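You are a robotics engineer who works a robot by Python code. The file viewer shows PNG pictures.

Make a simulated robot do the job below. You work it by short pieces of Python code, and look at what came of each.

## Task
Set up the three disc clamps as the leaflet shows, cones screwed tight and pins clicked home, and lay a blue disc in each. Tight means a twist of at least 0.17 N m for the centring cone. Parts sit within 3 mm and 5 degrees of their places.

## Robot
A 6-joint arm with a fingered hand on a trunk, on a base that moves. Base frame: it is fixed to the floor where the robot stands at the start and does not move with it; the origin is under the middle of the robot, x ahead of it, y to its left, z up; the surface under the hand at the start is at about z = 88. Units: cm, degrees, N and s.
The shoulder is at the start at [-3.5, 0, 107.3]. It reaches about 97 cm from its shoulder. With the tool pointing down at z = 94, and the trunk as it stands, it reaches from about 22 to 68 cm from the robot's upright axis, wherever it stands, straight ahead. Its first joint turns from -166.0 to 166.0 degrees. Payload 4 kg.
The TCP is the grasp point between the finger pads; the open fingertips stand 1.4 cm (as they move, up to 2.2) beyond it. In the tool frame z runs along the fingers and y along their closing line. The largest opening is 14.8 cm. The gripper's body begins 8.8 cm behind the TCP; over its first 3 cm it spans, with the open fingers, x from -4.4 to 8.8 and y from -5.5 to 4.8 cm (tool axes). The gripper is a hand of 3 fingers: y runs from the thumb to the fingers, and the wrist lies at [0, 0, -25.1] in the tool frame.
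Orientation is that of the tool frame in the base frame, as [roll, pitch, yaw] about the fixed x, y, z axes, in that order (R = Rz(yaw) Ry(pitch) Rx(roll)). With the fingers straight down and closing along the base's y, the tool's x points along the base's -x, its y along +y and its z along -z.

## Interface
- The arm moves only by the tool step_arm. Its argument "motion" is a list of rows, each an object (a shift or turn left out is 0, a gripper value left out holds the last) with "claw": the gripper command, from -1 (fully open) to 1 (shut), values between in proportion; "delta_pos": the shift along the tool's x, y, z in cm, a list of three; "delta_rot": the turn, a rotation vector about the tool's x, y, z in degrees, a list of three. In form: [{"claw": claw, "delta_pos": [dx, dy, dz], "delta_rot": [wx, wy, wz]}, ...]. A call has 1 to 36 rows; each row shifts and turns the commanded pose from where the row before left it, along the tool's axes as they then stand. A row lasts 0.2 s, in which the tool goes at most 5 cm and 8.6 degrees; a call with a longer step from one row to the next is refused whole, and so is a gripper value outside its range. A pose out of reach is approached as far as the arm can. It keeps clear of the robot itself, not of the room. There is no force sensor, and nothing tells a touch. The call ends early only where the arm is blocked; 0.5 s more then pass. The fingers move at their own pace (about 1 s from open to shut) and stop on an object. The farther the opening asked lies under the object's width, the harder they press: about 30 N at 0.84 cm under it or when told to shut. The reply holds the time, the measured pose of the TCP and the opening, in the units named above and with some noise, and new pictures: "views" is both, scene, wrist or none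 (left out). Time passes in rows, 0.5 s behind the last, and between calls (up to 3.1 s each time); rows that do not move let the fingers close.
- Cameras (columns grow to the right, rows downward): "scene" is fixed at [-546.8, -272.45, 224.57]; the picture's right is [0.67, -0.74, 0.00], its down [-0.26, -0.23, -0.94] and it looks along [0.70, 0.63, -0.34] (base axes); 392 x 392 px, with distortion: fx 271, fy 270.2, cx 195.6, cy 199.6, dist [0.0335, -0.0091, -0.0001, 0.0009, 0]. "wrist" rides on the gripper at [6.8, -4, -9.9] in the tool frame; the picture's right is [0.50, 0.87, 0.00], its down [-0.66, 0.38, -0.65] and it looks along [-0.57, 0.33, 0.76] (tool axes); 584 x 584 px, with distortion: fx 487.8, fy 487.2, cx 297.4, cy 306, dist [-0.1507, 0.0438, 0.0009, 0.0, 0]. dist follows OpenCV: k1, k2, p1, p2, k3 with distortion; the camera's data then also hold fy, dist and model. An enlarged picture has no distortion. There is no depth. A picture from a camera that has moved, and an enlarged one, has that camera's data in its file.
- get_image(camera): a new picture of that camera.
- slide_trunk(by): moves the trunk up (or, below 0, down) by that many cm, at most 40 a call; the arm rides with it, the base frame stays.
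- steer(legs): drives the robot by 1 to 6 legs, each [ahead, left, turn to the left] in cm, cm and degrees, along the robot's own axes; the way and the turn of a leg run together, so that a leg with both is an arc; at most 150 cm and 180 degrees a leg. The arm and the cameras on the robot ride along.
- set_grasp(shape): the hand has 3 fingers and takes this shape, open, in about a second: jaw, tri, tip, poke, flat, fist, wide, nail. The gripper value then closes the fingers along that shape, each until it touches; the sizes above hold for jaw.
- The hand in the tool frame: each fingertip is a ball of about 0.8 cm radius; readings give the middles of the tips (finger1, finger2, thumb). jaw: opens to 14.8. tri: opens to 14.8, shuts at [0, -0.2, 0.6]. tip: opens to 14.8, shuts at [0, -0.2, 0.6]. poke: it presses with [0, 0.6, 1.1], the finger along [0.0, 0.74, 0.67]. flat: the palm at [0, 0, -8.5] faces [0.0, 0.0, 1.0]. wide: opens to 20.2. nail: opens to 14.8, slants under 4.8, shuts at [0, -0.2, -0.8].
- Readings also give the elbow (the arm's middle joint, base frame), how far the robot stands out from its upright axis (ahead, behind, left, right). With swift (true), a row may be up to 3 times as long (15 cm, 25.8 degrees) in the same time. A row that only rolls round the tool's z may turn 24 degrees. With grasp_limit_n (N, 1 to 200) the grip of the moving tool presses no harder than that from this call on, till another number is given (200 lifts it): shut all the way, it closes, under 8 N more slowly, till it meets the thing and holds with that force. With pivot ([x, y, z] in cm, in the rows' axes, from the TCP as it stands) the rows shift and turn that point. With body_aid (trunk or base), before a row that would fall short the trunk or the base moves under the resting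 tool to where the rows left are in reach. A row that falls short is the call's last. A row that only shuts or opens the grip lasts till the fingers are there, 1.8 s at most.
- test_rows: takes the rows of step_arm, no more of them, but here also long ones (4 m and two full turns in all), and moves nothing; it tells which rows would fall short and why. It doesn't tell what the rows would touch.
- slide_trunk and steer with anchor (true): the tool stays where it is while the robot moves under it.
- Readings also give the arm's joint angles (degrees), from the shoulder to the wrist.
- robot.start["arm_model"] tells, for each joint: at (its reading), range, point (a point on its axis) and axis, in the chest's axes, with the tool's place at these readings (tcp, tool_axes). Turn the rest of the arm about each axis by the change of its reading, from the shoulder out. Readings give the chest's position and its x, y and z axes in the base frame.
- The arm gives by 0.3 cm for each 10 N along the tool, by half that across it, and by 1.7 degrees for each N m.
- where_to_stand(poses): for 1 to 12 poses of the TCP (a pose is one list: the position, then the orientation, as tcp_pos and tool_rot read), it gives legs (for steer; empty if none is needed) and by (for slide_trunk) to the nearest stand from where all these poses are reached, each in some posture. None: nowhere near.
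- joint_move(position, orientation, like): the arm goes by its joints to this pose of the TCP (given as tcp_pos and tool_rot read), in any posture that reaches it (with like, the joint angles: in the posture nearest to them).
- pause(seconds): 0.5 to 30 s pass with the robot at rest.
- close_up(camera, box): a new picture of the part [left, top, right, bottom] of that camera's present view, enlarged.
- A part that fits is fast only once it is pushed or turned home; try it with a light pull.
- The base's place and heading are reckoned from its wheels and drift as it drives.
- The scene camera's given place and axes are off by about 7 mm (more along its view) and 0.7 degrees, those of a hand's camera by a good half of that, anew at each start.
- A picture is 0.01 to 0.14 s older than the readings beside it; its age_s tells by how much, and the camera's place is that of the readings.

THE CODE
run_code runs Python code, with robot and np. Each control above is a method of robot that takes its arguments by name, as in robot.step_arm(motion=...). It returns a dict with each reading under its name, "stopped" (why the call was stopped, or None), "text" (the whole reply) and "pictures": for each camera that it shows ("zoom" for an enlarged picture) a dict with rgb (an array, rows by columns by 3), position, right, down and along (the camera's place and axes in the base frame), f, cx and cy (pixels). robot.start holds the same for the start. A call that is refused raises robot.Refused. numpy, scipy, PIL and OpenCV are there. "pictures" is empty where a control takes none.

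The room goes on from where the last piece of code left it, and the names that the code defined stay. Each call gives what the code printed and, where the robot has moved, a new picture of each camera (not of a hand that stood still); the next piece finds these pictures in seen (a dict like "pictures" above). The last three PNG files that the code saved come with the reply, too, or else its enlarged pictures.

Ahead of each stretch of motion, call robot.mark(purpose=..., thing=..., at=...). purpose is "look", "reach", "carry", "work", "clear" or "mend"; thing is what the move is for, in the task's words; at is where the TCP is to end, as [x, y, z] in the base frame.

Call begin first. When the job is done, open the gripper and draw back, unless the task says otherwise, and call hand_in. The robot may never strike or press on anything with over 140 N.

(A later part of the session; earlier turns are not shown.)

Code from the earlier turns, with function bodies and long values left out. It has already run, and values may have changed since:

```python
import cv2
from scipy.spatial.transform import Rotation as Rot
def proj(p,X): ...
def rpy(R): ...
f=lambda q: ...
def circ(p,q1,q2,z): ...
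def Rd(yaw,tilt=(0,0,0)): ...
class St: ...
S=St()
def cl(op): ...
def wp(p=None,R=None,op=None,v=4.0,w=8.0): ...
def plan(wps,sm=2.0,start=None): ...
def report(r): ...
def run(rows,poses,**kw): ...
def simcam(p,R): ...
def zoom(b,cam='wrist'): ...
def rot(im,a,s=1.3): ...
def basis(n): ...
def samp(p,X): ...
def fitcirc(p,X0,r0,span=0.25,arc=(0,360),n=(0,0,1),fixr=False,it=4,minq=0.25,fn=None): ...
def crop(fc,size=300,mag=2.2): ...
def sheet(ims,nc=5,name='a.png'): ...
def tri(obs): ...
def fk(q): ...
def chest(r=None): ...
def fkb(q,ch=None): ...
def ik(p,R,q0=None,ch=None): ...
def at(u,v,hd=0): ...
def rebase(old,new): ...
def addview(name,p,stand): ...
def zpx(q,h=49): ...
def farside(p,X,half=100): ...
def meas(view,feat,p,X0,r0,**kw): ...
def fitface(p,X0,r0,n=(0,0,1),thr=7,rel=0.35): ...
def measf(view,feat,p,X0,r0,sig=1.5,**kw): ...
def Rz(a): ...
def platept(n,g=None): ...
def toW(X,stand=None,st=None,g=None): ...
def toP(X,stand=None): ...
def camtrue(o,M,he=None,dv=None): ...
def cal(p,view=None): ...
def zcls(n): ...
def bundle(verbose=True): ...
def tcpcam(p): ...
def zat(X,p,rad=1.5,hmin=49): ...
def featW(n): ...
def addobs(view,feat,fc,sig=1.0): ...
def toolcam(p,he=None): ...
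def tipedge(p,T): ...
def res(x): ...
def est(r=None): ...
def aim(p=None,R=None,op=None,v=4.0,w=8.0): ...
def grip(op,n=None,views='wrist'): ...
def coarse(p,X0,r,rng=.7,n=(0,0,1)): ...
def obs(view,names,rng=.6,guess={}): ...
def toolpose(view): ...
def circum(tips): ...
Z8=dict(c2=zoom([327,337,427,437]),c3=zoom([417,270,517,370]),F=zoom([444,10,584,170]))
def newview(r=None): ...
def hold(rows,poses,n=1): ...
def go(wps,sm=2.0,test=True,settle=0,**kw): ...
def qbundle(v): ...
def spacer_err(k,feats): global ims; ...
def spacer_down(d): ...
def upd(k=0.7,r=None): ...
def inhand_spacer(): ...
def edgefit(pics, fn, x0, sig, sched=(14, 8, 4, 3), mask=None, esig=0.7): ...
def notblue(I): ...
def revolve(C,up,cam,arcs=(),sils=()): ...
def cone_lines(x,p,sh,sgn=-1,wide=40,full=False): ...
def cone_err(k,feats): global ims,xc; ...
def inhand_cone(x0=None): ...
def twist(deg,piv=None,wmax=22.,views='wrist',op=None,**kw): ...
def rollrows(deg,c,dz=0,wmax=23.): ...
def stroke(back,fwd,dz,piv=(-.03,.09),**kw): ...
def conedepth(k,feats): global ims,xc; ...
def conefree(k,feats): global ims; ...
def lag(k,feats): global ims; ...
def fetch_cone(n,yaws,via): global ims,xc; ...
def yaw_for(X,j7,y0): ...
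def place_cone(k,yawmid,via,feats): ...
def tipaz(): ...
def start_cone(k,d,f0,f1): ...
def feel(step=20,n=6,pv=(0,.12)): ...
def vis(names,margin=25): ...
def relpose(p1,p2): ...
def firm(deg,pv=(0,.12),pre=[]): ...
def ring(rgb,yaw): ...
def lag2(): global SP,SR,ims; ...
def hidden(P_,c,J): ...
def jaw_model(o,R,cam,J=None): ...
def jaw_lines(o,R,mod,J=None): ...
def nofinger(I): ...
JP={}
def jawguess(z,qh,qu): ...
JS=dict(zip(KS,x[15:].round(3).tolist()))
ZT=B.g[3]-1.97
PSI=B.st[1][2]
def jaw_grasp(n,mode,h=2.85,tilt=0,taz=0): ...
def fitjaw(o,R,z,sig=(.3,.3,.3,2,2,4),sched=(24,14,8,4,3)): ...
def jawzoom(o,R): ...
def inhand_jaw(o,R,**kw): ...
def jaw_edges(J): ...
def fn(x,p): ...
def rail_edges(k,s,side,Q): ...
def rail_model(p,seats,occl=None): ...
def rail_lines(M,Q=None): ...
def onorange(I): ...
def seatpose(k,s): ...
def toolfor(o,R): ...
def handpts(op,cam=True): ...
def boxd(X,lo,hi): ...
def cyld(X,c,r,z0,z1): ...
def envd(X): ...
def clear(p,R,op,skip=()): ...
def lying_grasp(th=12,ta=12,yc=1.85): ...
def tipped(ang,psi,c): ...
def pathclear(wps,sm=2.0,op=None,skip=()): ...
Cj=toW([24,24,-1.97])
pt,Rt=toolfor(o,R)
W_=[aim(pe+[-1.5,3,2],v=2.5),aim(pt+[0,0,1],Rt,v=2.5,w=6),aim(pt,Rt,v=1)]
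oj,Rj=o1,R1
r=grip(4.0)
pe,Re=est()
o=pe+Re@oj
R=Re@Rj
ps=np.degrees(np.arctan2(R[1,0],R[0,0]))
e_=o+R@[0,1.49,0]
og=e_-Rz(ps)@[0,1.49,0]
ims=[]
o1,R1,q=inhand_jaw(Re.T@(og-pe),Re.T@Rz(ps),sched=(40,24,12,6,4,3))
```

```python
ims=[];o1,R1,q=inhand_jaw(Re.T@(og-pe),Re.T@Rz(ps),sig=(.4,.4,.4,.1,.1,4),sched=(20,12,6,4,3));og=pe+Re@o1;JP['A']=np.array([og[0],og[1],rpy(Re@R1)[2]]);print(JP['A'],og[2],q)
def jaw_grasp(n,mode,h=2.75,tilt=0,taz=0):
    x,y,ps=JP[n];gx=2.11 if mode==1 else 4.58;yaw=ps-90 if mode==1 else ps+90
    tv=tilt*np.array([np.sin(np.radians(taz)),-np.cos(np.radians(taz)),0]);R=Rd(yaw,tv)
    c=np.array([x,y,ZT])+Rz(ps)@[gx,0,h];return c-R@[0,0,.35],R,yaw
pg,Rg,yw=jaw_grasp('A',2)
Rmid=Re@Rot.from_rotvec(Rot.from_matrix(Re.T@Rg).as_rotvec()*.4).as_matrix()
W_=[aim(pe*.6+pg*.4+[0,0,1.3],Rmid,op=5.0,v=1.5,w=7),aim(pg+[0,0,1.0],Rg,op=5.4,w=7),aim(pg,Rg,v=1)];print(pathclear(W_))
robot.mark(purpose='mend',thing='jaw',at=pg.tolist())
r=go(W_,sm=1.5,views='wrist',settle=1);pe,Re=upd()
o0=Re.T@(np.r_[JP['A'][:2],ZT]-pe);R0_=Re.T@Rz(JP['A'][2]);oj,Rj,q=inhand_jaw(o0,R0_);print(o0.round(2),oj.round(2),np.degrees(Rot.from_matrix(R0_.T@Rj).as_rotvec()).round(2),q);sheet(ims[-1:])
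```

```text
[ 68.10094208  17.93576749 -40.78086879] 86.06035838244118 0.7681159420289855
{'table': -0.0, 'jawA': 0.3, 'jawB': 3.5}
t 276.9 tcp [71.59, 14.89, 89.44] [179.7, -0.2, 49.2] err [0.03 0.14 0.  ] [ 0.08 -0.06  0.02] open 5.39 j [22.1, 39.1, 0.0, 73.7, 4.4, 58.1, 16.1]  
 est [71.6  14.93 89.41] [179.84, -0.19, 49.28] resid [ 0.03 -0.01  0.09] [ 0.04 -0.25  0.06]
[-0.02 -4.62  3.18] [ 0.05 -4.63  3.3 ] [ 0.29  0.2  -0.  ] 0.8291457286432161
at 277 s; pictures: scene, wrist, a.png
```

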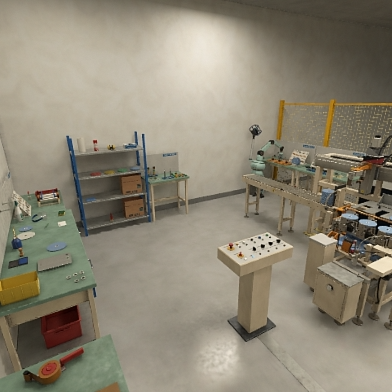

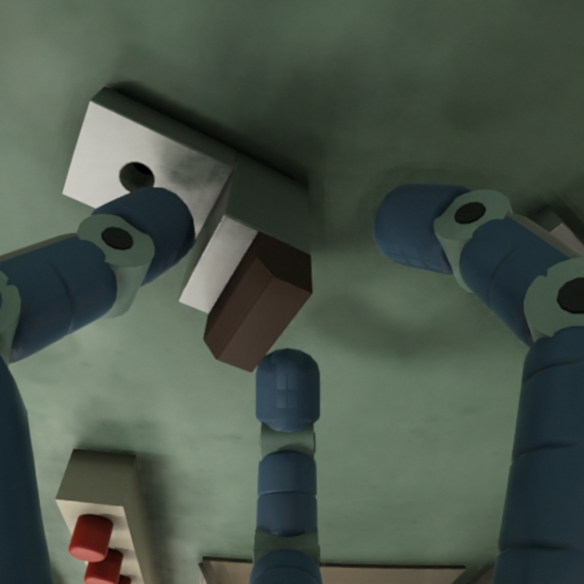

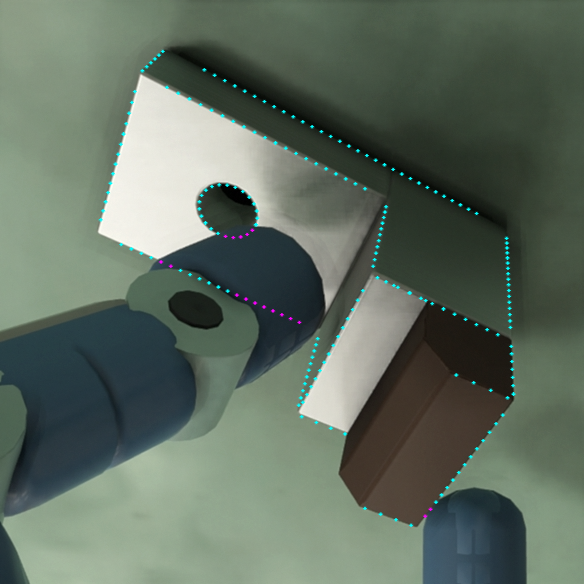

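```python
r=grip(None,7);ims=[]
o1,R1,q=inhand_jaw(oj,Rj,sched=(40,24,12,6,4,3));print(oj.round(2),o1.round(2),np.degrees(Rot.from_matrix(Rj.T@R1).as_rotvec()).round(2),q);sheet(ims);oj,Rj=o1,R1
```

```text
t 279.4 tcp [71.59, 14.9, 89.43] [179.7, -0.3, 49.2] err [ 0.03  0.15 -0.01] [ 0.16 -0.12  0.02] open 2.3 j [22.1, 39.1, 0.0, 73.7, 4.4, 58.1, 16.0]  
 tips [[0.57, 0.4, 0.57], [-0.71, 0.38, 0.51], [-0.05, -3.22, 0.62]]
[ 0.05 -4.63  3.3 ] [ 0.07 -4.75  3.3 ] [ 0.01  0.04 -0.29] 0.7959183673469388
at 279 s; pictures: scene, wrist, a.png
```

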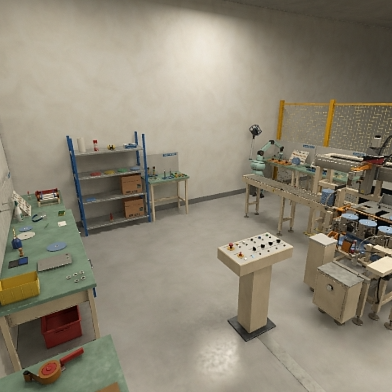

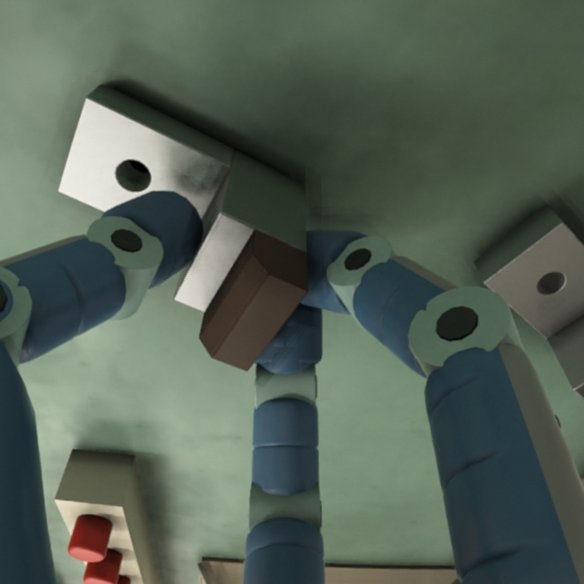

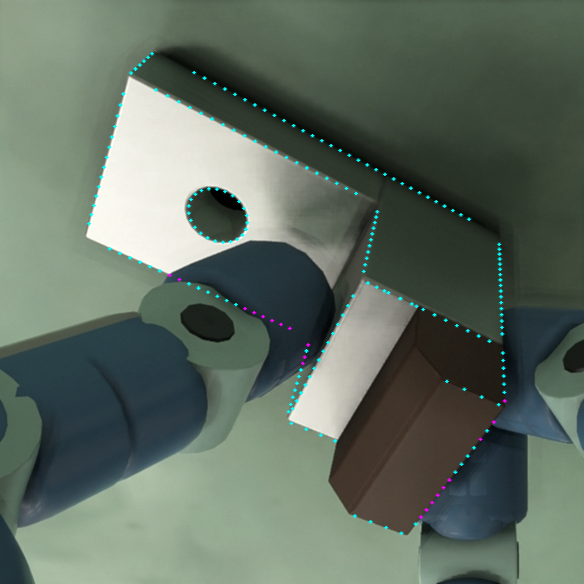

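```python
o,R=seatpose(3,1);pt,Rt=toolfor(o,R)
robot.mark(purpose='carry',thing='jaw',at=pt.tolist())
r=grip(None,15,views='none')
r=go([wp(S.p+[0,0,1.2],v=1.0)],sm=1.0,views='wrist',settle=2);pe,Re=upd();print(r['fingertips'])
ims=[];o1,R1,q=inhand_jaw(oj,Rj);print(oj.round(2),o1.round(2),np.degrees(Rot.from_matrix(Rj.T@R1).as_rotvec()).round(2),q);sheet([cv2.resize(ims[0],(400,400))]);oj,Rj=o1,R1
```

```text
t 280.0 tcp [71.58, 14.9, 89.39] [179.7, -0.3, 49.2] err [ 0.02  0.15 -0.05] [ 0.16 -0.12  0.02] open 2.28 j [22.1, 39.1, 0.0, 73.8, 4.4, 58.0, 16.1]  
 tips [[0.53, 0.41, 0.44], [-0.5, 0.43, 0.48], [-0.02, -3.01, 0.6]]
t 281.1 tcp [71.62, 14.95, 90.63] [179.6, -0.3, 49.2] err [ 0.06  0.2  -0.01] [ 0.1  -0.2   0.02] open 2.27 j [22.2, 38.1, 0.0, 73.3, 4.4, 59.3, 16.1]  
 est [71.62 14.88 90.62] [179.69, -0.26, 49.26] resid [ 0.03 -0.06  0.04] [-0.01 -0.34  0.02]
[[0.53, 0.41, 0.44], [-0.5, 0.43, 0.48], [-0.02, -3.01, 0.6]]
[ 0.07 -4.75  3.3 ] [ 0.04 -4.62  3.34] [ 0.14 -0.66  0.34] 0.8051282051282052
at 281 s; pictures: scene, wrist, a.png
```

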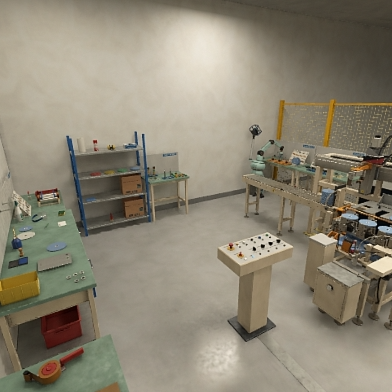

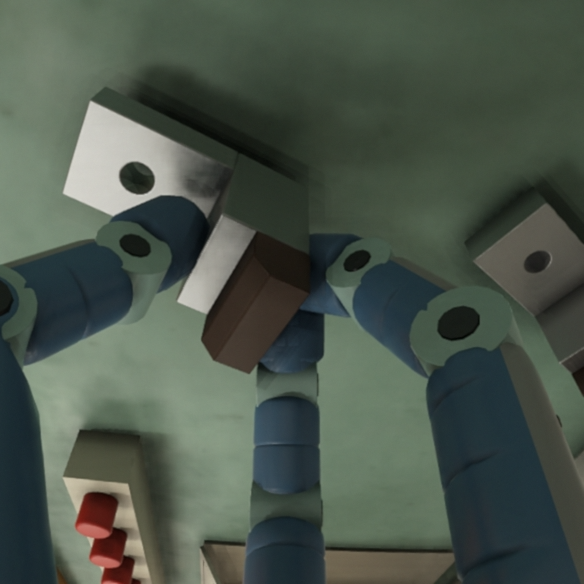

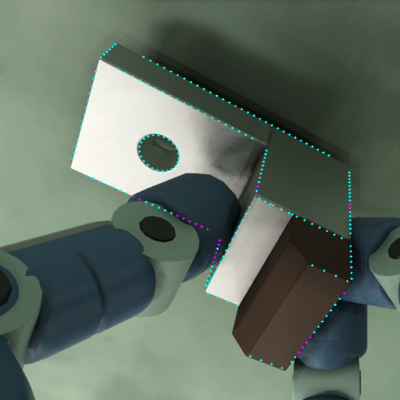

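```python
JP.pop('A');PLACED=[]
def occluder(cam,jaws,tp=None,tR=None):
    def f(X):
        h=np.zeros(len(X),bool)
        for o,R in jaws:
            J=dict(JS);J.update(xi=-1.95,w=1.62,xo=4.6,xu=2.1,hb=1.3);h|=hidden((X-o)@R,R.T@(cam-o),J)
        s=np.linspace(0.01,.6,30)[:,None,None];Y=toP((X+s*(cam-X)).reshape(-1,3))
        h|=(np.min([np.minimum(cyld(Y,[0,y],2.6,0,3.6),cyld(Y,[0,y],1.3,0,7.1)) for y in(-21,0,21)],0).reshape(30,-1)<.05).any(0)
        return h
    return f
def locate(seats,held=None,zooms=()):
    raw=S.last['pictures']['wrist'];v=newview();tp,tR=tcpcam(raw);pe,Re=est()
    pics=[cal(raw)]+[cal(zat(X,raw,rad)) for X,rad in zooms];cam=pics[0]['position']
    jaws=[seatpose(*ks) for ks in PLACED]+([(tp+tR@held[0],tR@held[1])] if held else [])
    oc=occluder(cam,jaws);M=rail_model(pics[0],seats,oc);L=rail_lines(M);t=np.linspace(0,2*np.pi,24)
    for k,s in seats:
        H=seatpose(k,s)[0]+np.c_[.46*np.cos(t),.46*np.sin(t),0*t]
        if not oc(H).any(): L.append(H)
    def fn(x,p):
        Q=Rot.from_rotvec(np.radians(x[3:])).as_matrix();return [tp+(l-tp-x[:3])@Q for l in L]
    x,q,o=edgefit(pics,fn,np.zeros(6),[.25,.25,.2,.15,.15,.3],sched=(12,8,5,3,2),mask=onorange);ims.extend(o)
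    print(' locate',x.round(2),round(q,2));return tp+x[:3],Rot.from_rotvec(np.radians(x[3:])).as_matrix()@tR,q
def jaw_err(k,s):
    global ims,oj,Rj
    assert 1.9<S.last['opening']<3.3,'lost'
    ims=[];oj,Rj,q=inhand_jaw(oj,Rj);assert q>.55
    o,R=seatpose(k,s);tp,tR,q2=locate([(a,b) for a in(1,2,3) for b in(1,-1)],(oj,Rj),[(o+R@[1.6,0,0],4.5)])
    d=R.T@(o-(tp+tR@oj));w=np.degrees(Rot.from_matrix(R.T@tR@Rj).as_rotvec());print(' jaw to seat',d.round(2),'rot',w.round(2),round(q,2));assert q2>.55
    return tp,tR,d,w
o,R=seatpose(3,1);pt,Rt=toolfor(o,R);pe,Re=est()
W_=[aim([pe[0]-2,pe[1]-1,97],v=3),aim(toW([13,-6,10.5]),Rt,v=3.5),aim(pt+[0,0,5],Rt,v=3),aim(pt+[0,0,1.3],Rt,v=1.5)];print(pathclear(W_,op=3))
r=go(W_,views='wrist',settle=1);upd()
tp,tR,d,w=jaw_err(3,1);sheet([cv2.resize(i,(500,500)) for i in ims])
```

```text
{'table': 3.6, 'cones': 3.4, 'plate': 3.2, 'pins': 3.9}
t 285.7 tcp [42.99, -20.78, 92.89] [-179.6, 0.1, 71.2] err [-0.09  0.13  0.05] [ 0.33  0.24 -0.01] open 2.26 j [65.0, 47.9, 0.0, 59.7, 9.0, 68.6, -49.7]  
 est [ 43.03 -20.71  92.81] [-179.6, 0.14, 71.23] resid [-0.1   0.05  0.  ] [ 0.15  0.1  -0.03]
 locate [-0.09 -0.1   0.07 -0.    0.   -0.03] 0.95
 jaw to seat [ 0.06 -0.03 -1.36] rot [-0.31 -0.66  0.22] 0.85
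at 286 s; pictures: scene, wrist, a.png
```

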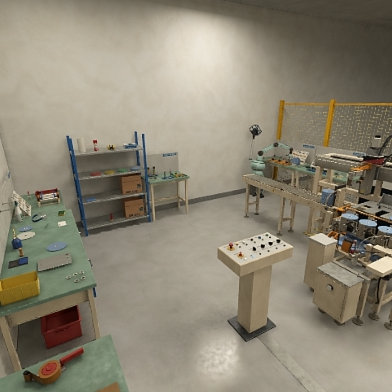

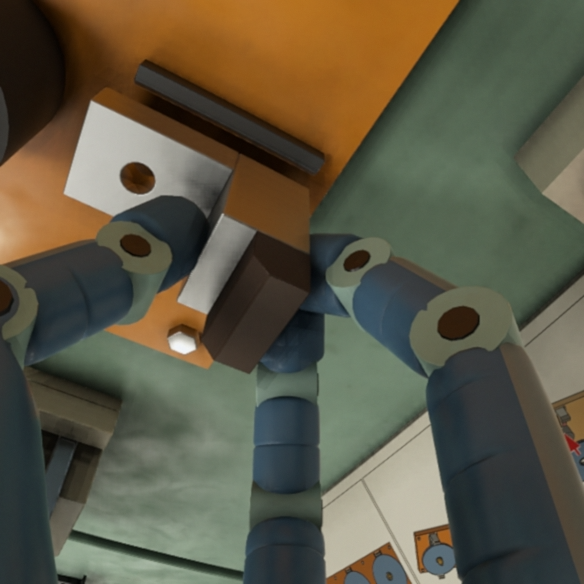

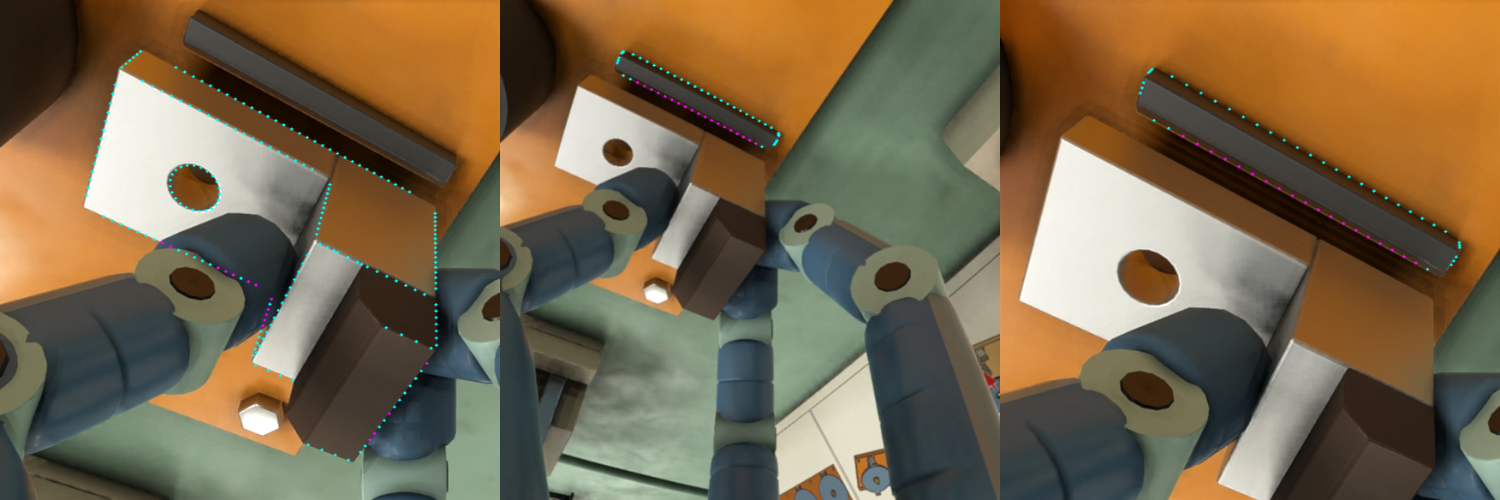

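```python
def jaw_move(k,s,tp,tR,dz=0.,rot=1.0):
    o,R=seatpose(k,s);Rt=R@Rj.T;dR=Rot.from_rotvec(Rot.from_matrix(Rt@tR.T).as_rotvec()*rot).as_matrix();pt=o+[0,0,dz]-dR@tR@oj
    return S.p+(pt-tp),dR@S.R
p1,R1=jaw_move(3,1,tp,tR,.7);p2,R2=jaw_move(3,1,tp,tR,-.06)
r=go([wp(p1,R1,v=.5),wp(p2,R2,v=.4)],sm=1.0,views='wrist',settle=1);upd(0)
tp,tR,d,w=jaw_err(3,1);sheet([cv2.resize(ims[i],(500,500)) for i in(0,2)])
```

```text
t 286.9 tcp [43.28, -20.89, 91.54] [-179.3, 0.0, 71.3] err [0.13 0.12 0.18] [ 0.01 -0.03  0.31] open 2.26 j [64.6, 49.4, 0.0, 59.1, 8.9, 68.0, -49.4]  
 est [ 43.27 -20.86  91.46] [-179.28, -0.02, 71.27] resid [ 0.14 -0.04  0.13] [-0.14 -0.2   0.23]
 locate [-0.1  -0.   -0.11  0.   -0.01 -0.03] 1.0
 jaw to seat [-0.11  0.01  0.07] rot [ 0.06 -0.31  0.28] 0.86
at 287 s; pictures: scene, wrist, a.png
```

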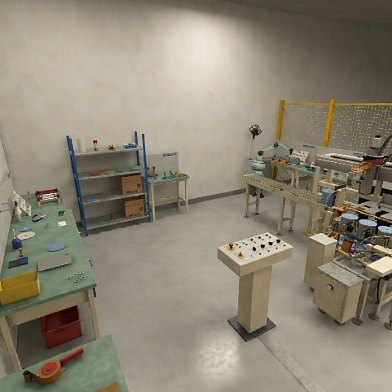

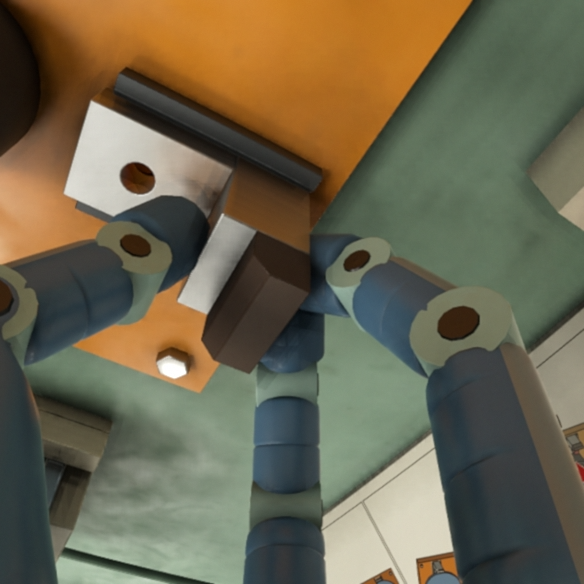

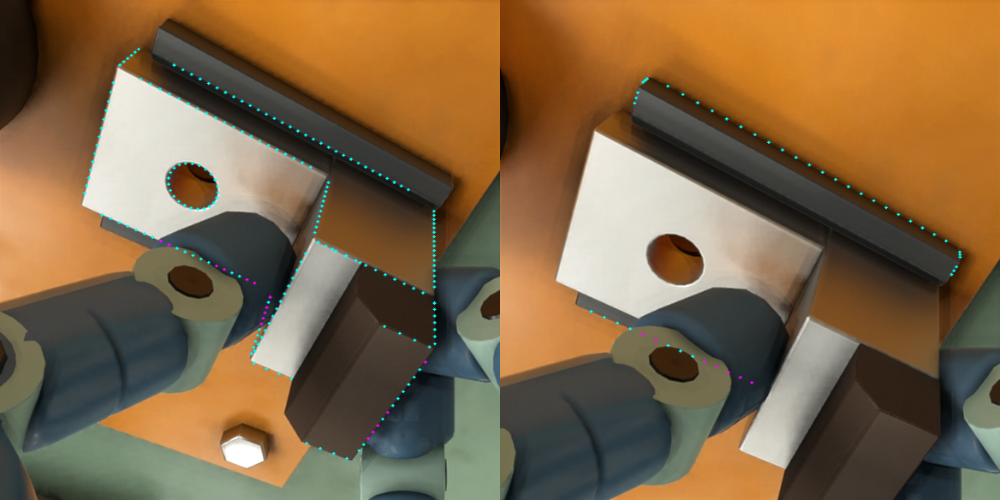

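```python
def holeview(k,s,tp,tR):
    z=toolcam(zpx(proj(toolcam(S.last['pictures']['wrist']),oj+Rj@[0,0,1.2])[0],40));im=np.clip((z['rgb']/255.)**.7*255,0,255).astype(np.uint8);t=np.linspace(0,2*np.pi,40);C=np.c_[np.cos(t),np.sin(t),0*t]
    for X,col in((oj+(.47*C)@Rj.T,(0,255,255)),((seatpose(k,s)[0]+.46*C-tp)@tR,(0,255,0))):
        for a in proj(z,X): cv2.circle(im,(int(a[0]*16),int(a[1]*16)),16,col,-1,cv2.LINE_AA,4)
    return im
h0=holeview(3,1,tp,tR)
o,R=seatpose(3,1)
r=go([wp(S.p+R@[d[0],0,0]+[0,0,.08],v=.3)],sm=1.0,views='wrist',settle=1);upd(0)
tp,tR,d,w=jaw_err(3,1);sheet([h0,holeview(3,1,tp,tR)])
```

```text
t 287.6 tcp [43.14, -20.92, 91.32] [-179.3, 0.0, 71.3] err [ 0.09  0.05 -0.12] [ 0.01 -0.03  0.31] open 2.26 j [64.7, 49.2, 0.0, 59.5, 8.9, 67.9, -49.5]  
 est [ 43.1  -20.8   91.37] [-179.24, -0.02, 71.25] resid [ 0.08 -0.02 -0.04] [-0.09 -0.11  0.15]
 locate [ 0.02 -0.08 -0.05 -0.   -0.01 -0.03] 0.95
 jaw to seat [-0.02  0.01  0.05] rot [-0.57 -0.31  0.1 ] 0.83
at 288 s; pictures: scene, wrist, a.png
```

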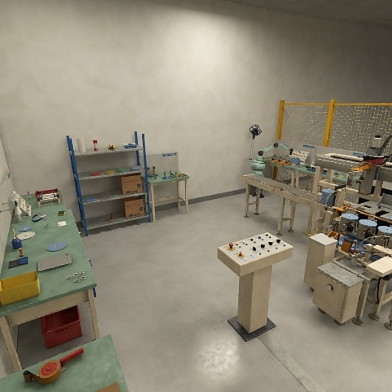

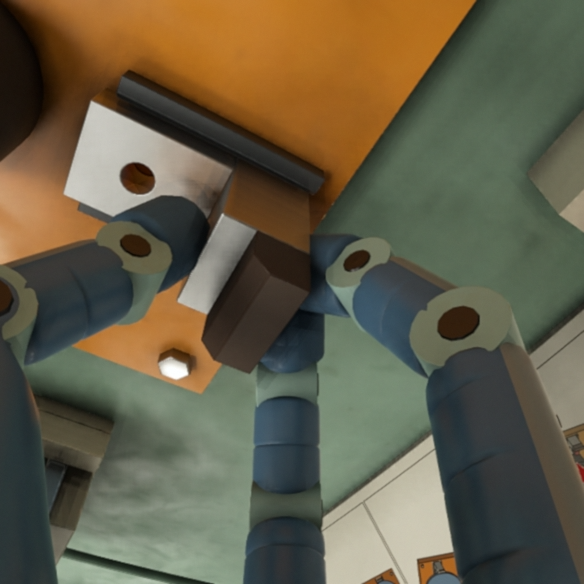

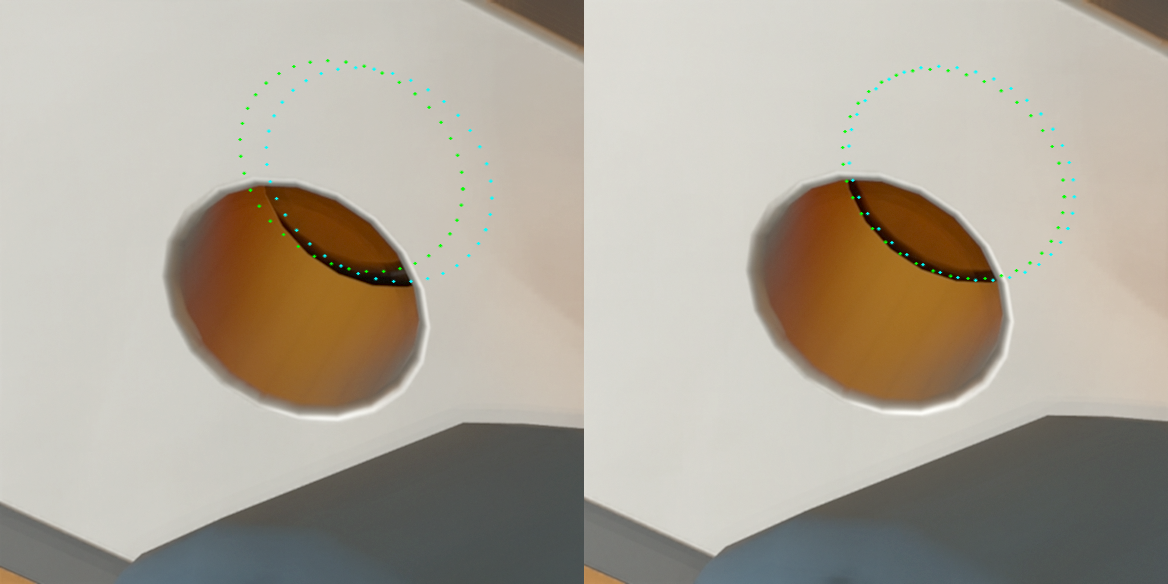

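```python
def jaw_release(k,s):
    global ims,oj,Rj
    robot.mark(purpose='clear',thing='jaw',at=(est()[0]+[0,0,5]).tolist())
    r=grip(5.3);ims=[];oj,Rj,q=inhand_jaw(oj,Rj)
    o,R=seatpose(k,s);tp,tR,q2=locate([(a,b) for a in(1,2,3) for b in(1,-1)],(oj,Rj),[(o+R@[1.6,0,0],4.5)])
    d=R.T@(o-(tp+tR@oj));w=np.degrees(Rot.from_matrix(R.T@tR@Rj).as_rotvec());print(' jaw to seat',d.round(2),'rot',w.round(2),round(q,2));PLACED.append((k,s));JERR[k,s]=d
    return tp,tR,d
JERR={}
tp,tR,d=jaw_release(3,1);sheet([cv2.resize(i,(400,400)) for i in(ims[0],holeview(3,1,tp,tR))])
# plan the far jaws
zF=cal(Z8['F'],'W8');g=jawguess(zF,(578,98),(483,272));o_,R_,q,im=fitjaw(np.r_[g[:2],ZT],Rz(g[2]),zF,sig=(.4,.4,.05,.1,.1,5),sched=(20,12,6,4,3));JP['F']=np.array([o_[0],o_[1],rpy(R_)[2]]);print(JP['F'],toP(o_),JP['F'][2]-PSI,q)
def jaw_grasp(n,mode,h=2.7,tilt=0,taz=0):
    x,y,ps=JP[n];gx=2.27 if mode==1 else 4.42;yaw=ps-90 if mode==1 else ps+90
    tv=tilt*np.array([np.sin(np.radians(taz)),-np.cos(np.radians(taz)),0]);R=Rd(yaw,tv)
    ax=Rz(ps)[:,0];tc=np.array([x,y,ZT])+Rz(ps)@[3.35,0,h];return tc-R@[0,-(1.07),.35],R,yaw
for n,m,t,az in [('B',2,10,-25),('B',2,14,-30),('C',1,12,-15),('C',1,15,-20),('E',2,20,0),('E',2,24,0),('D',2,0,0),('F',1,0,0),('F',2,0,0)]:
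    p,R,yw=jaw_grasp(n,m,tilt=t,taz=az);print(n,m,t,p.round(1),round(yw),clear(p,R,5.3),clear(p+[0,0,6],R,5.3),ik(p,R,[10,40,0,60,0,60,90-yw if abs(90-yw)<170 else 90-yw-360*np.sign(90-yw)]))
```

```text
t 289.0 tcp [43.12, -20.76, 91.47] [-179.3, 0.0, 71.3] err [0.07 0.21 0.03] [ 0.01 -0.03  0.31] open 5.35 j [64.7, 49.2, 0.0, 59.5, 8.9, 67.9, -49.5]  
 tips [[2.88, 1.71, 0.56], [-2.9, 1.76, 0.55], [0.01, -3.48, 0.56]]
 locate [-0.06  0.08 -0.2  -0.   -0.   -0.  ] 1.0
 jaw to seat [0.06 0.01 0.07] rot [-0.63 -0.   -0.18] 0.8
[ 50.94160107  52.27323658 -89.20344029] [-5.63399081 50.63875659 -2.02971388] -70.45781239237078 0.7965116279069767
B 2 10 [82.5  8.7 89.4] 39 {'table': 1.2, 'back': 0.4, 'jawB': -0.0} {'back': 0.4, 'jawB': 2.6} (array([23.2, 56.5,  0. , 39.3,  3.8, 65.2, 26.6]), 0.0)
B 2 14 [82.5  8.7 89.5] 39 {'table': 1.0, 'back': 0.8, 'jawB': -0.2} {'back': 0.8, 'jawB': 2.4} (array([22.7, 51.9,  0. , 49.2,  2.3, 56.1, 27.5]), 0.0)
C 1 12 [86.2 22.3 89.3] -206 {'table': 1.1, 'back': 1.3, 'jawC': 0.7} {'back': 1.3, 'jawC': 2.9} (array([ 12. ,  51.9,   0. ,  48.1,   1.6,  58.5, -76.5]), 0.0)
C 1 15 [86.2 22.3 89.3] -206 {'table': 0.9, 'back': 1.6, 'jawC': 0.7} {'back': 1.6, 'jawC': 2.9} (array([ 11.4,  49.2,   0. ,  54.1,  -0.4,  52.3, -75. ]), 0.0)
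E 2 20 [93.4 42.2 89.4] 156 {'table': 1.0, 'back': 1.5, 'wall': 3.9, 'jawE': 0.0, 'jawD': 3.2} {'back': 1.5, 'wall': 3.9, 'jawE': 2.7} (array([ -4. ,  59.4,   0. ,  33.9,  -2.2,  57. , -61.3]), 0.0)
E 2 24 [93.4 42.2 89.4] 156 {'table': 0.9, 'back': 1.8, 'wall': 4.0, 'jawE': -0.0, 'jawD': 2.4} {'back': 1.8, 'wall': 4.0, 'jawE': 2.6} (array([ -4.1,  54.4,   0. ,  45.3,  -2.9,  46.8, -60.6]), 0.0)
D 2 0 [82.5 39.4 89.3] 24 {'table': 1.7, 'wall': 3.4, 'jawE': 2.9, 'jawD': 0.5} {'wall': 3.4, 'jawD': 3.0} (array([-1.7, 50.9,  0. , 48.9, -0.3, 70.5, 67.1]), 0.0)
F 1 0 [51.  50.  89.3] -179 {'table': 1.7, 'jawF': 0.7} {'jawF': 3.0} (array([-19.5,  11. ,   0. , 126.3,  -5.8,  33.7, -67.2]), 0.0)
F 2 0 [51.  47.9 89.3] 1 {'table': 1.7, 'jawF': 0.5} {'jawF': 3.0} (array([-16.3,  10.2,   0. , 127.3,  -5. ,  33.2, 109. ]), 0.0)
at 289 s; pictures: scene, wrist, a.png
```

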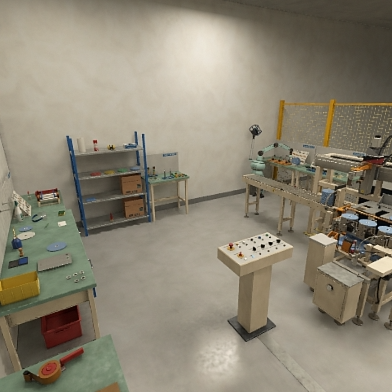

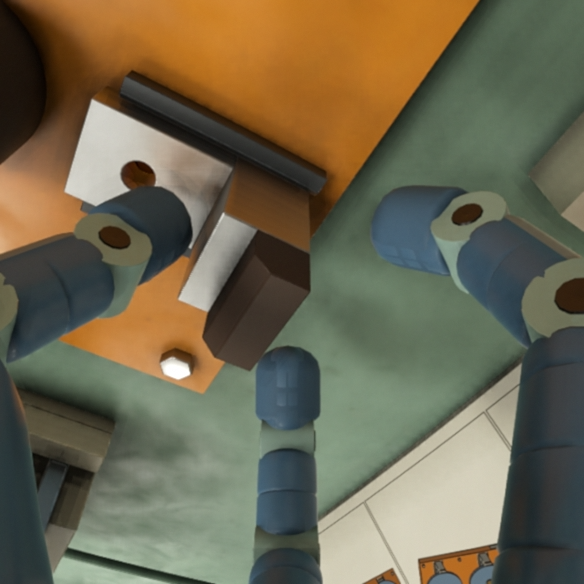

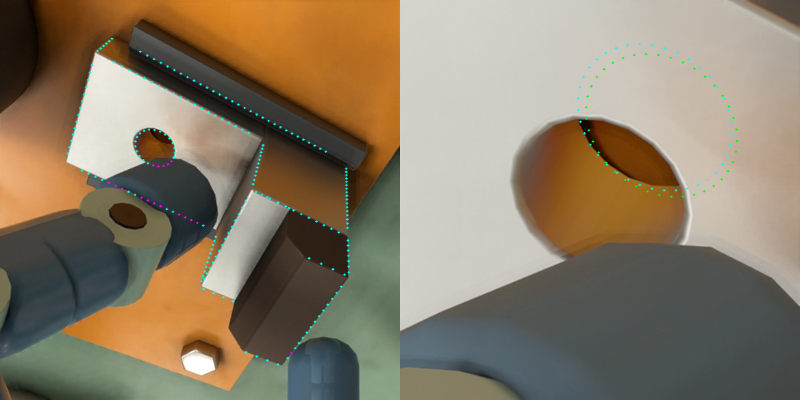

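```python
def envseats(X):
    D={}
    for ks in PLACED:
        o,R=seatpose(*ks);Y=(toW(X)-o)@R;D['seat%d%+d'%ks]=np.minimum(boxd(Y,[-1.8,-1.5,0],[4.5,1.5,1.2]),np.minimum(boxd(Y,[2.2,-1.5,0],[4.5,1.5,3.6]),boxd(Y,[3.1,-1.5,0],[4.5,1.5,5])))
    return D
def clear(p,R,op,skip=()):
    Pn,Rr=handpts(op);X=toP(np.array(p)+Pn@R.T);return {k:round(float((d-Rr).min()),1) for k,d in {**envd(X),**envseats(X)}.items() if k not in skip and (d-Rr).min()<3}
def jaw_reach(n,mode,via,h=2.7,tilt=0,taz=0):
    global ims,oj,Rj
    r=go([wp(S.p+[0,0,5.0],v=3)],sm=1.0,views='none')
    pg,Rg,yw=jaw_grasp(n,mode,h,tilt,taz);up=-Rg[:,2]*.5+[0,0,.5]
    W_=via(Rg)+[aim(pg+up*7,Rg),aim(pg,Rg,v=1.8)];c=pathclear(W_);print(c);assert min(c.values())>-.05
    robot.mark(purpose='reach',thing='jaw',at=pg.tolist())
    r=go(W_,views='wrist',settle=1);pe,Re=upd();ims=[]
    o0=Re.T@(np.r_[JP[n][:2],ZT]-pe);R0_=Re.T@Rz(JP[n][2]);oj,Rj,q=inhand_jaw(o0,R0_);print(o0.round(2),oj.round(2),np.degrees(Rot.from_matrix(R0_.T@Rj).as_rotvec()).round(2),round(q,2))
    ot=Rg.T@(np.r_[JP[n][:2],ZT]-pg);print('want',ot.round(2));return oj-ot,q
def jaw_pick(n,lift=(0,0,1.2)):
    global oj,Rj
    r=grip(None,7,views='none');r=grip(None,15);o1,R1,q=inhand_jaw(oj,Rj,sig=(.4,.4,.4,5,5,5),sched=(40,24,12,6,4,3));print(o1.round(2),np.degrees(Rot.from_matrix(Rj.T@R1).as_rotvec()).round(2),round(q,2));oj,Rj=o1,R1
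    t=np.array(r['fingertips']);assert t[0,0]-t[1,0]<2.4 and 1.9<r['opening']<3.3 and q>.55
    robot.mark(purpose='carry',thing='jaw',at=(est()[0]+lift).tolist())
    r=go([wp(S.p+lift,v=1.0)],sm=1.0,views='wrist',settle=1);upd();print(r['fingertips'])
    o1,R1,q=inhand_jaw(oj,Rj,sig=(.4,.4,.4,5,5,5),sched=(40,24,12,6,4,3));print(o1.round(2),np.degrees(Rot.from_matrix(Rj.T@R1).as_rotvec()).round(2),round(q,2),'in hand',np.round(rpy(R1),1));oj,Rj=o1,R1;JP.pop(n)
S.Ep=np.array([0,.1,-.05])
e,q=jaw_reach('B',2,lambda Rg:[aim(toW([14,-2,11]),Rd(58),op=5.4)],h=3.1,tilt=14,taz=-28)
sheet([cv2.resize(i,(400,400)) for i in ims])
```

```text
t 290.1 tcp [43.06, -20.79, 96.51] [-179.3, 0.0, 71.3] err [0.01 0.18 0.07] [ 0.01 -0.03  0.31] open 5.35 j [65.3, 46.6, 0.0, 55.9, 8.6, 74.1, -49.1]  
{'seat3+1': 2.8, 'back': 0.8, 'jawB': 0.2, 'table': 1.4}
t 294.4 tcp [82.61, 8.81, 90.02] [167.4, -5.3, 39.6] err [0.1  0.19 0.07] [0.31 0.39 0.07] open 5.35 j [22.8, 51.9, 0.0, 48.4, 2.8, 57.0, 27.2]  
 est [82.66  8.8  89.96] [167.29, -5.26, 39.6] resid [0.14 0.08 0.07] [ 0.08  0.25 -0.08]
[-0.42 -5.05  2.68] [-0.42 -5.01  2.75] [ 0.09 -0.33  0.13] 0.82
want [-0.26 -5.03  2.61]
at 294 s; pictures: scene, wrist, a.png
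```

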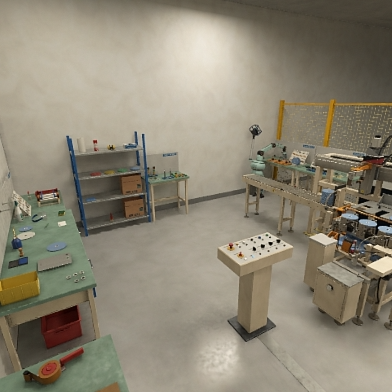

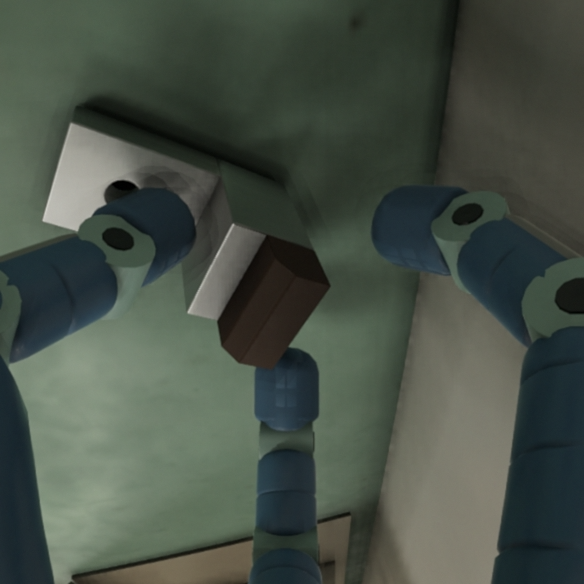

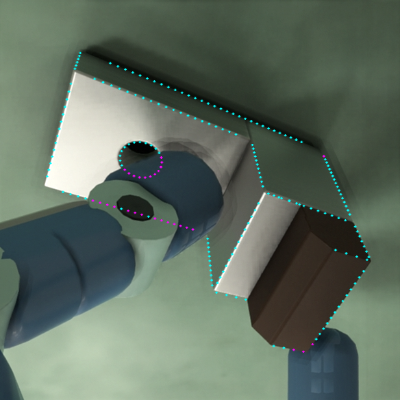

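```python
def jaw_pick(n,e,lift=(0,0,1.2)):
    global oj,Rj
    e=np.array(e)*(np.abs(e)>.1);rows=([dict(delta_pos=e.tolist())] if e.any() else [])+[dict(claw=1.0)]
    r=robot.step_arm(motion=rows,grasp_limit_n=7,views='none');S.p=S.p+S.R@e;S.claw=1.0;oj=oj-e
    r=grip(None,15);o1,R1,q=inhand_jaw(oj,Rj,sig=(.4,.4,.4,5,5,5),sched=(40,24,12,6,4,3));print(o1.round(2),np.degrees(Rot.from_matrix(Rj.T@R1).as_rotvec()).round(2),round(q,2));oj,Rj=o1,R1
    t=np.array(r['fingertips']);assert t[0,0]-t[1,0]<2.4 and 1.9<r['opening']<3.3 and q>.55
    robot.mark(purpose='carry',thing='jaw',at=(est()[0]+lift).tolist())
    r=go([wp(S.p+lift,v=1.0)],sm=1.0,views='wrist',settle=1);upd();print(r['fingertips'])
    o1,R1,q=inhand_jaw(oj,Rj,sig=(.4,.4,.4,5,5,5),sched=(40,24,12,6,4,3));print(o1.round(2),np.degrees(Rot.from_matrix(Rj.T@R1).as_rotvec()).round(2),round(q,2),'in hand',np.round(rpy(R1),1));oj,Rj=o1,R1;JP.pop(n)
ims=[]
try: jaw_pick('B',e,(-.3,.1,1.3))
finally: sheet([cv2.resize(i,(400,400)) for i in ims])
```

```text
t 297.5 tcp [82.59, 8.88, 89.81] [167.5, -5.3, 39.6] err [0.18 0.38 0.01] [0.38 0.46 0.08] open 2.85 j [22.9, 52.0, 0.0, 48.5, 2.9, 57.0, 27.1]  
 tips [[0.8, 0.58, 0.31], [-0.61, 0.62, 0.27], [-0.01, -2.88, 0.47]]
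[-0.27 -4.88  2.58] [ 0.34 -2.43 -0.49] 0.76
t 298.5 tcp [82.19, 8.65, 90.9] [167.2, -5.2, 39.6] err [ 0.08  0.05 -0.2 ] [0.09 0.34 0.05] open 2.85 j [23.0, 50.4, 0.0, 49.9, 2.8, 57.0, 27.0]  
 est [82.22  8.72 90.88] [167.2, -5.2, 39.61] resid [ 0.01 -0.03 -0.21] [-0.05  0.18 -0.06]
[[0.63, 0.55, 0.19], [-0.43, 0.47, 0.18], [-0.04, -2.89, 0.58]]
[-0.34 -4.69  2.95] [ 0.42 -6.08  1.57] 0.8 in hand [175.7  -3.9  88.6]
at 299 s; pictures: scene, wrist, a.png
```

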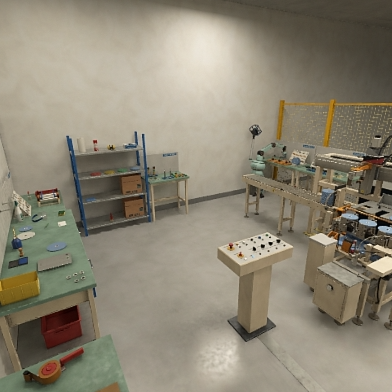

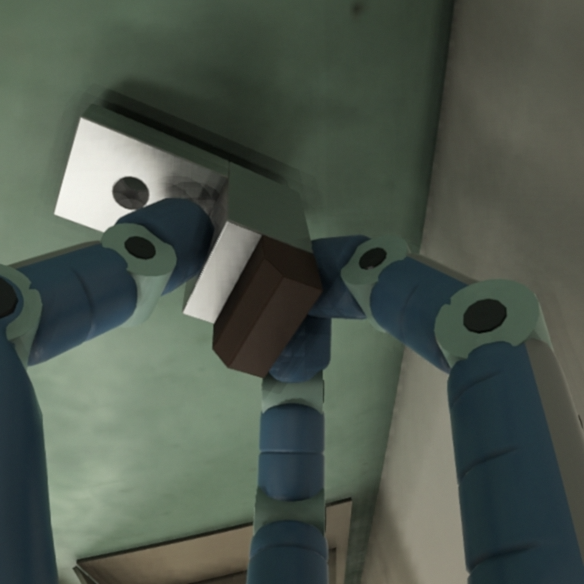

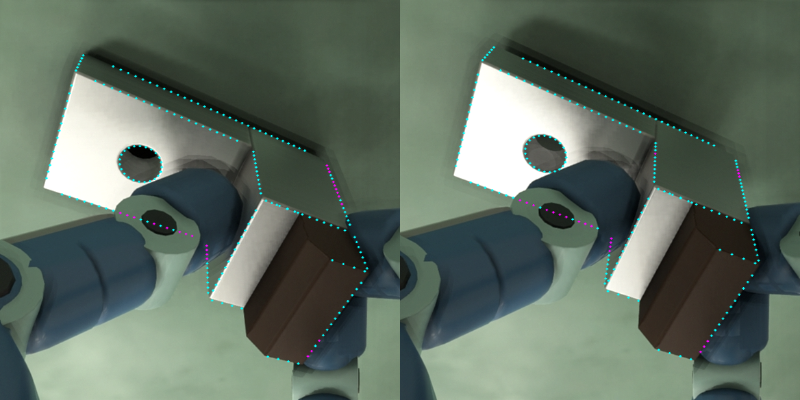

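```python
def jaw_carry(k,s,via):
    o,R=seatpose(k,s);pt,Rt=toolfor(o,R);pe,Re=est()
    W_=via(pe,Re,pt,Rt)+[aim(pt+[0,0,5],Rt,v=3.5),aim(pt+[0,0,1.4],Rt,v=1.5)];c=pathclear(W_,op=3.5);print(c,rpy(Rt).round(1));assert min(list(c.values())+[9])>.3
    robot.mark(purpose='carry',thing='jaw',at=pt.tolist())
    r=go(W_,views='wrist',settle=1);upd();return jaw_err(k,s)
def jaw_seat(k,s,tp,tR,d,w,bias=.03):
    o,R=seatpose(k,s)
    if abs(d[1])>.3 or np.abs(w).max()>2.5:
        p1,R1=jaw_move(k,s,tp,tR,.95);r=go([wp(p1,R1,v=.5,w=2.5)],sm=1.0,views='wrist',settle=1);upd();tp,tR,d,w=jaw_err(k,s)
    p1,R1=jaw_move(k,s,tp,tR,.7);p2,R2=jaw_move(k,s,tp,tR,0.0);b=R@[bias,0,0]
    r=go([wp(p1+b,R1,v=.5,w=2),wp(p2+b,R2,v=.4)],sm=1.0,views='wrist',settle=1);upd(0)
    tp,tR,d,w=jaw_err(k,s)
    for i in range(2):
        if abs(d[2])>.25 or np.abs(w).max()>2: raise RuntimeError('not seated')
        if abs(d[0]+bias)<.055: break
        r=go([wp(S.p+R@[d[0]+bias,0,0],v=.3)],sm=1.0,views='wrist',settle=1);upd(0);tp,tR,d,w=jaw_err(k,s)
    return tp,tR,d,w
try:
    res_=jaw_carry(2,1,lambda pe,Re,pt,Rt:[aim([pe[0]-4,pe[1]+1,97],v=3)])
    res_=jaw_seat(2,1,*res_)
finally: sheet([cv2.resize(i,(400,400)) for i in(ims[0],ims[-1],holeview(2,1,*res_[:2]))])
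```

```text
{'back': 2.0, 'cones': 2.7} [176.2  -4.4  69.8]
t 302.2 tcp [49.78, -0.86, 93.2] [176.3, -4.3, 69.6] err [0.15 0.09 0.18] [ 0.09  0.37 -0.1 ] open 2.85 j [51.7, 25.5, 0.0, 97.8, 17.1, 51.0, -42.0]  
 est [49.67 -0.79 93.15] [176.3, -4.31, 69.59] resid [-0.06  0.03  0.29] [-0.02  0.16 -0.21]
 locate [ 0.13 -0.11  0.    0.02 -0.01  0.06] 0.8
 jaw to seat [-0.1  -0.08 -1.58] rot [ 0.74 -1.8  -1.23] 0.85
t 303.7 tcp [49.72, -0.73, 91.31] [177.9, -3.8, 70.8] err [0.04 0.19 0.01] [ 0.28  0.1  -0.03] open 2.85 j [50.8, 27.5, 0.0, 97.4, 15.5, 50.1, -41.6]  
 est [49.69 -0.75 91.35] [177.84, -3.79, 70.77] resid [-0.05  0.01  0.  ] [ 0.13 -0.2  -0.12]
 locate [-0.01 -0.04 -0.03 -0.01 -0.02  0.03] 0.78
 jaw to seat [0.04 0.05 0.08] rot [-0.44 -0.36  0.11] 0.86
t 304.6 tcp [49.77, -0.95, 91.36] [177.8, -3.8, 70.8] err [ 0.03 -0.01  0.06] [ 0.25  0.01 -0.04] open 2.85 j [50.7, 27.6, 0.0, 97.2, 15.5, 50.2, -41.5]  
 est [49.84 -0.84 91.37] [177.85, -3.82, 70.75] resid [ 0.03 -0.06  0.02] [ 0.12 -0.15 -0.1 ]
 locate [-0.13 -0.02 -0.09 -0.02 -0.01  0.04] 0.74
 jaw to seat [-0.07  0.05  0.09] rot [-0.73  0.13 -0.03] 0.83
at 305 s; pictures: scene, wrist, a.png
```

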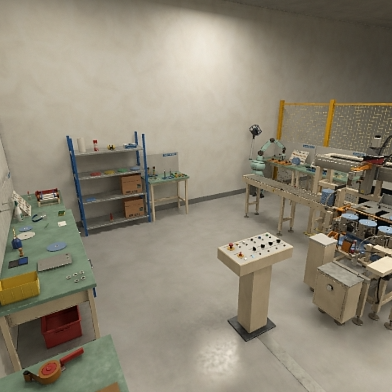

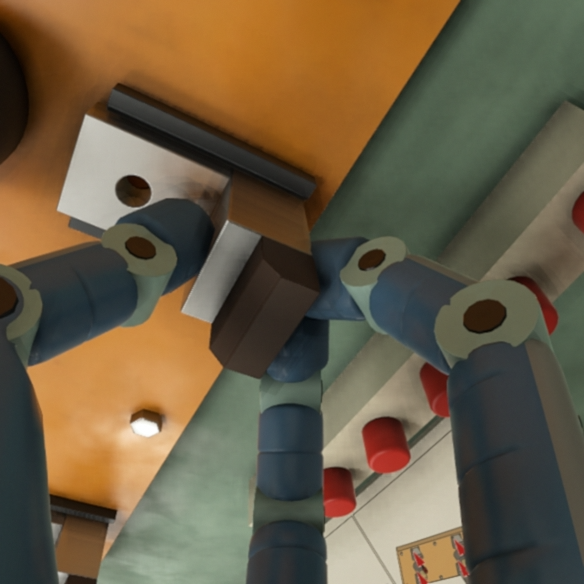

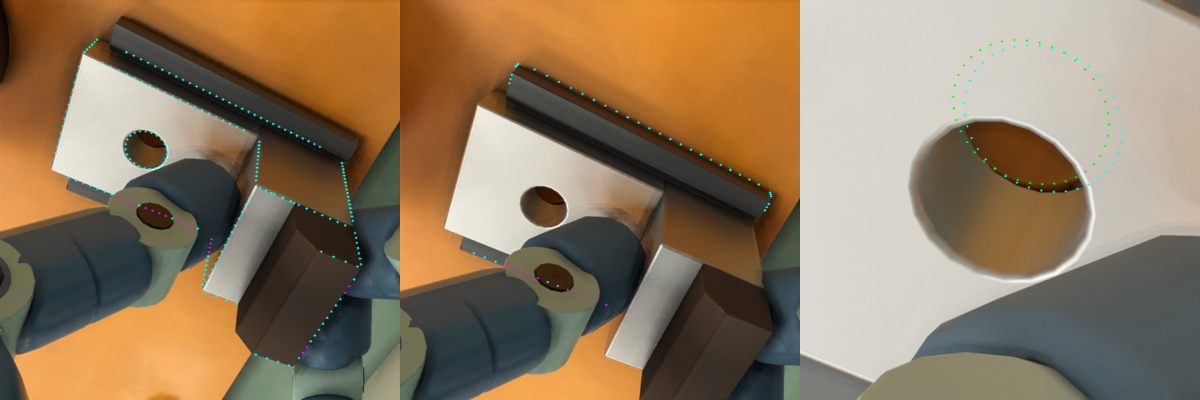

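```python
tp,tR,d=jaw_release(2,1);hv=holeview(2,1,tp,tR)
S.Ep=np.array([0,.1,-.05]);S.Er=np.radians([.1,.25,-.05])
e,q=jaw_reach('D',1,lambda Rg:[aim(toW([18,24,10.5]),Rd(135),op=5.4)],h=2.7)
sheet([cv2.resize(i,(400,400)) for i in [hv]+ims])
```

```text
t 305.9 tcp [49.75, -0.93, 91.38] [177.8, -3.8, 70.7] err [0.01 0.01 0.08] [ 0.25  0.01 -0.14] open 5.33 j [50.7, 27.6, 0.0, 97.3, 15.5, 50.2, -41.5]  
 tips [[2.84, 1.69, 0.6], [-2.98, 1.73, 0.56], [-0.05, -3.51, 0.61]]
 locate [-0.13  0.02 -0.07 -0.02  0.    0.07] 0.84
 jaw to seat [ 0.02 -0.01  0.08] rot [ 0.19  0.05 -0.03] 0.82
t 306.9 tcp [49.68, -0.76, 96.43] [177.8, -3.8, 70.8] err [-0.06  0.18  0.13] [ 0.25  0.01 -0.04] open 5.29 j [51.5, 23.6, 0.0, 94.9, 14.3, 56.5, -40.3]  
{'seat2+1': 2.3, 'jawD': 0.8, 'table': 1.6}
t 312.0 tcp [81.53, 41.36, 89.18] [179.8, 0.2, -155.6] err [-0.05  0.14 -0.14] [0.36 0.15 0.07] open 5.29 j [-3.5, 48.9, 0.0, 53.2, -0.4, 68.2, -111.2]  
 est [81.52 41.4  89.14] [179.79, 0.1, -155.62] resid [-0.06  0.08 -0.12] [ 0.23 -0.01  0.1 ]
[-0.02  2.17  2.93] [-0.12  2.15  3.08] [0.32 0.07 0.26] 0.88
want [0.   2.28 3.05]
at 312 s; pictures: scene, wrist, a.png
```

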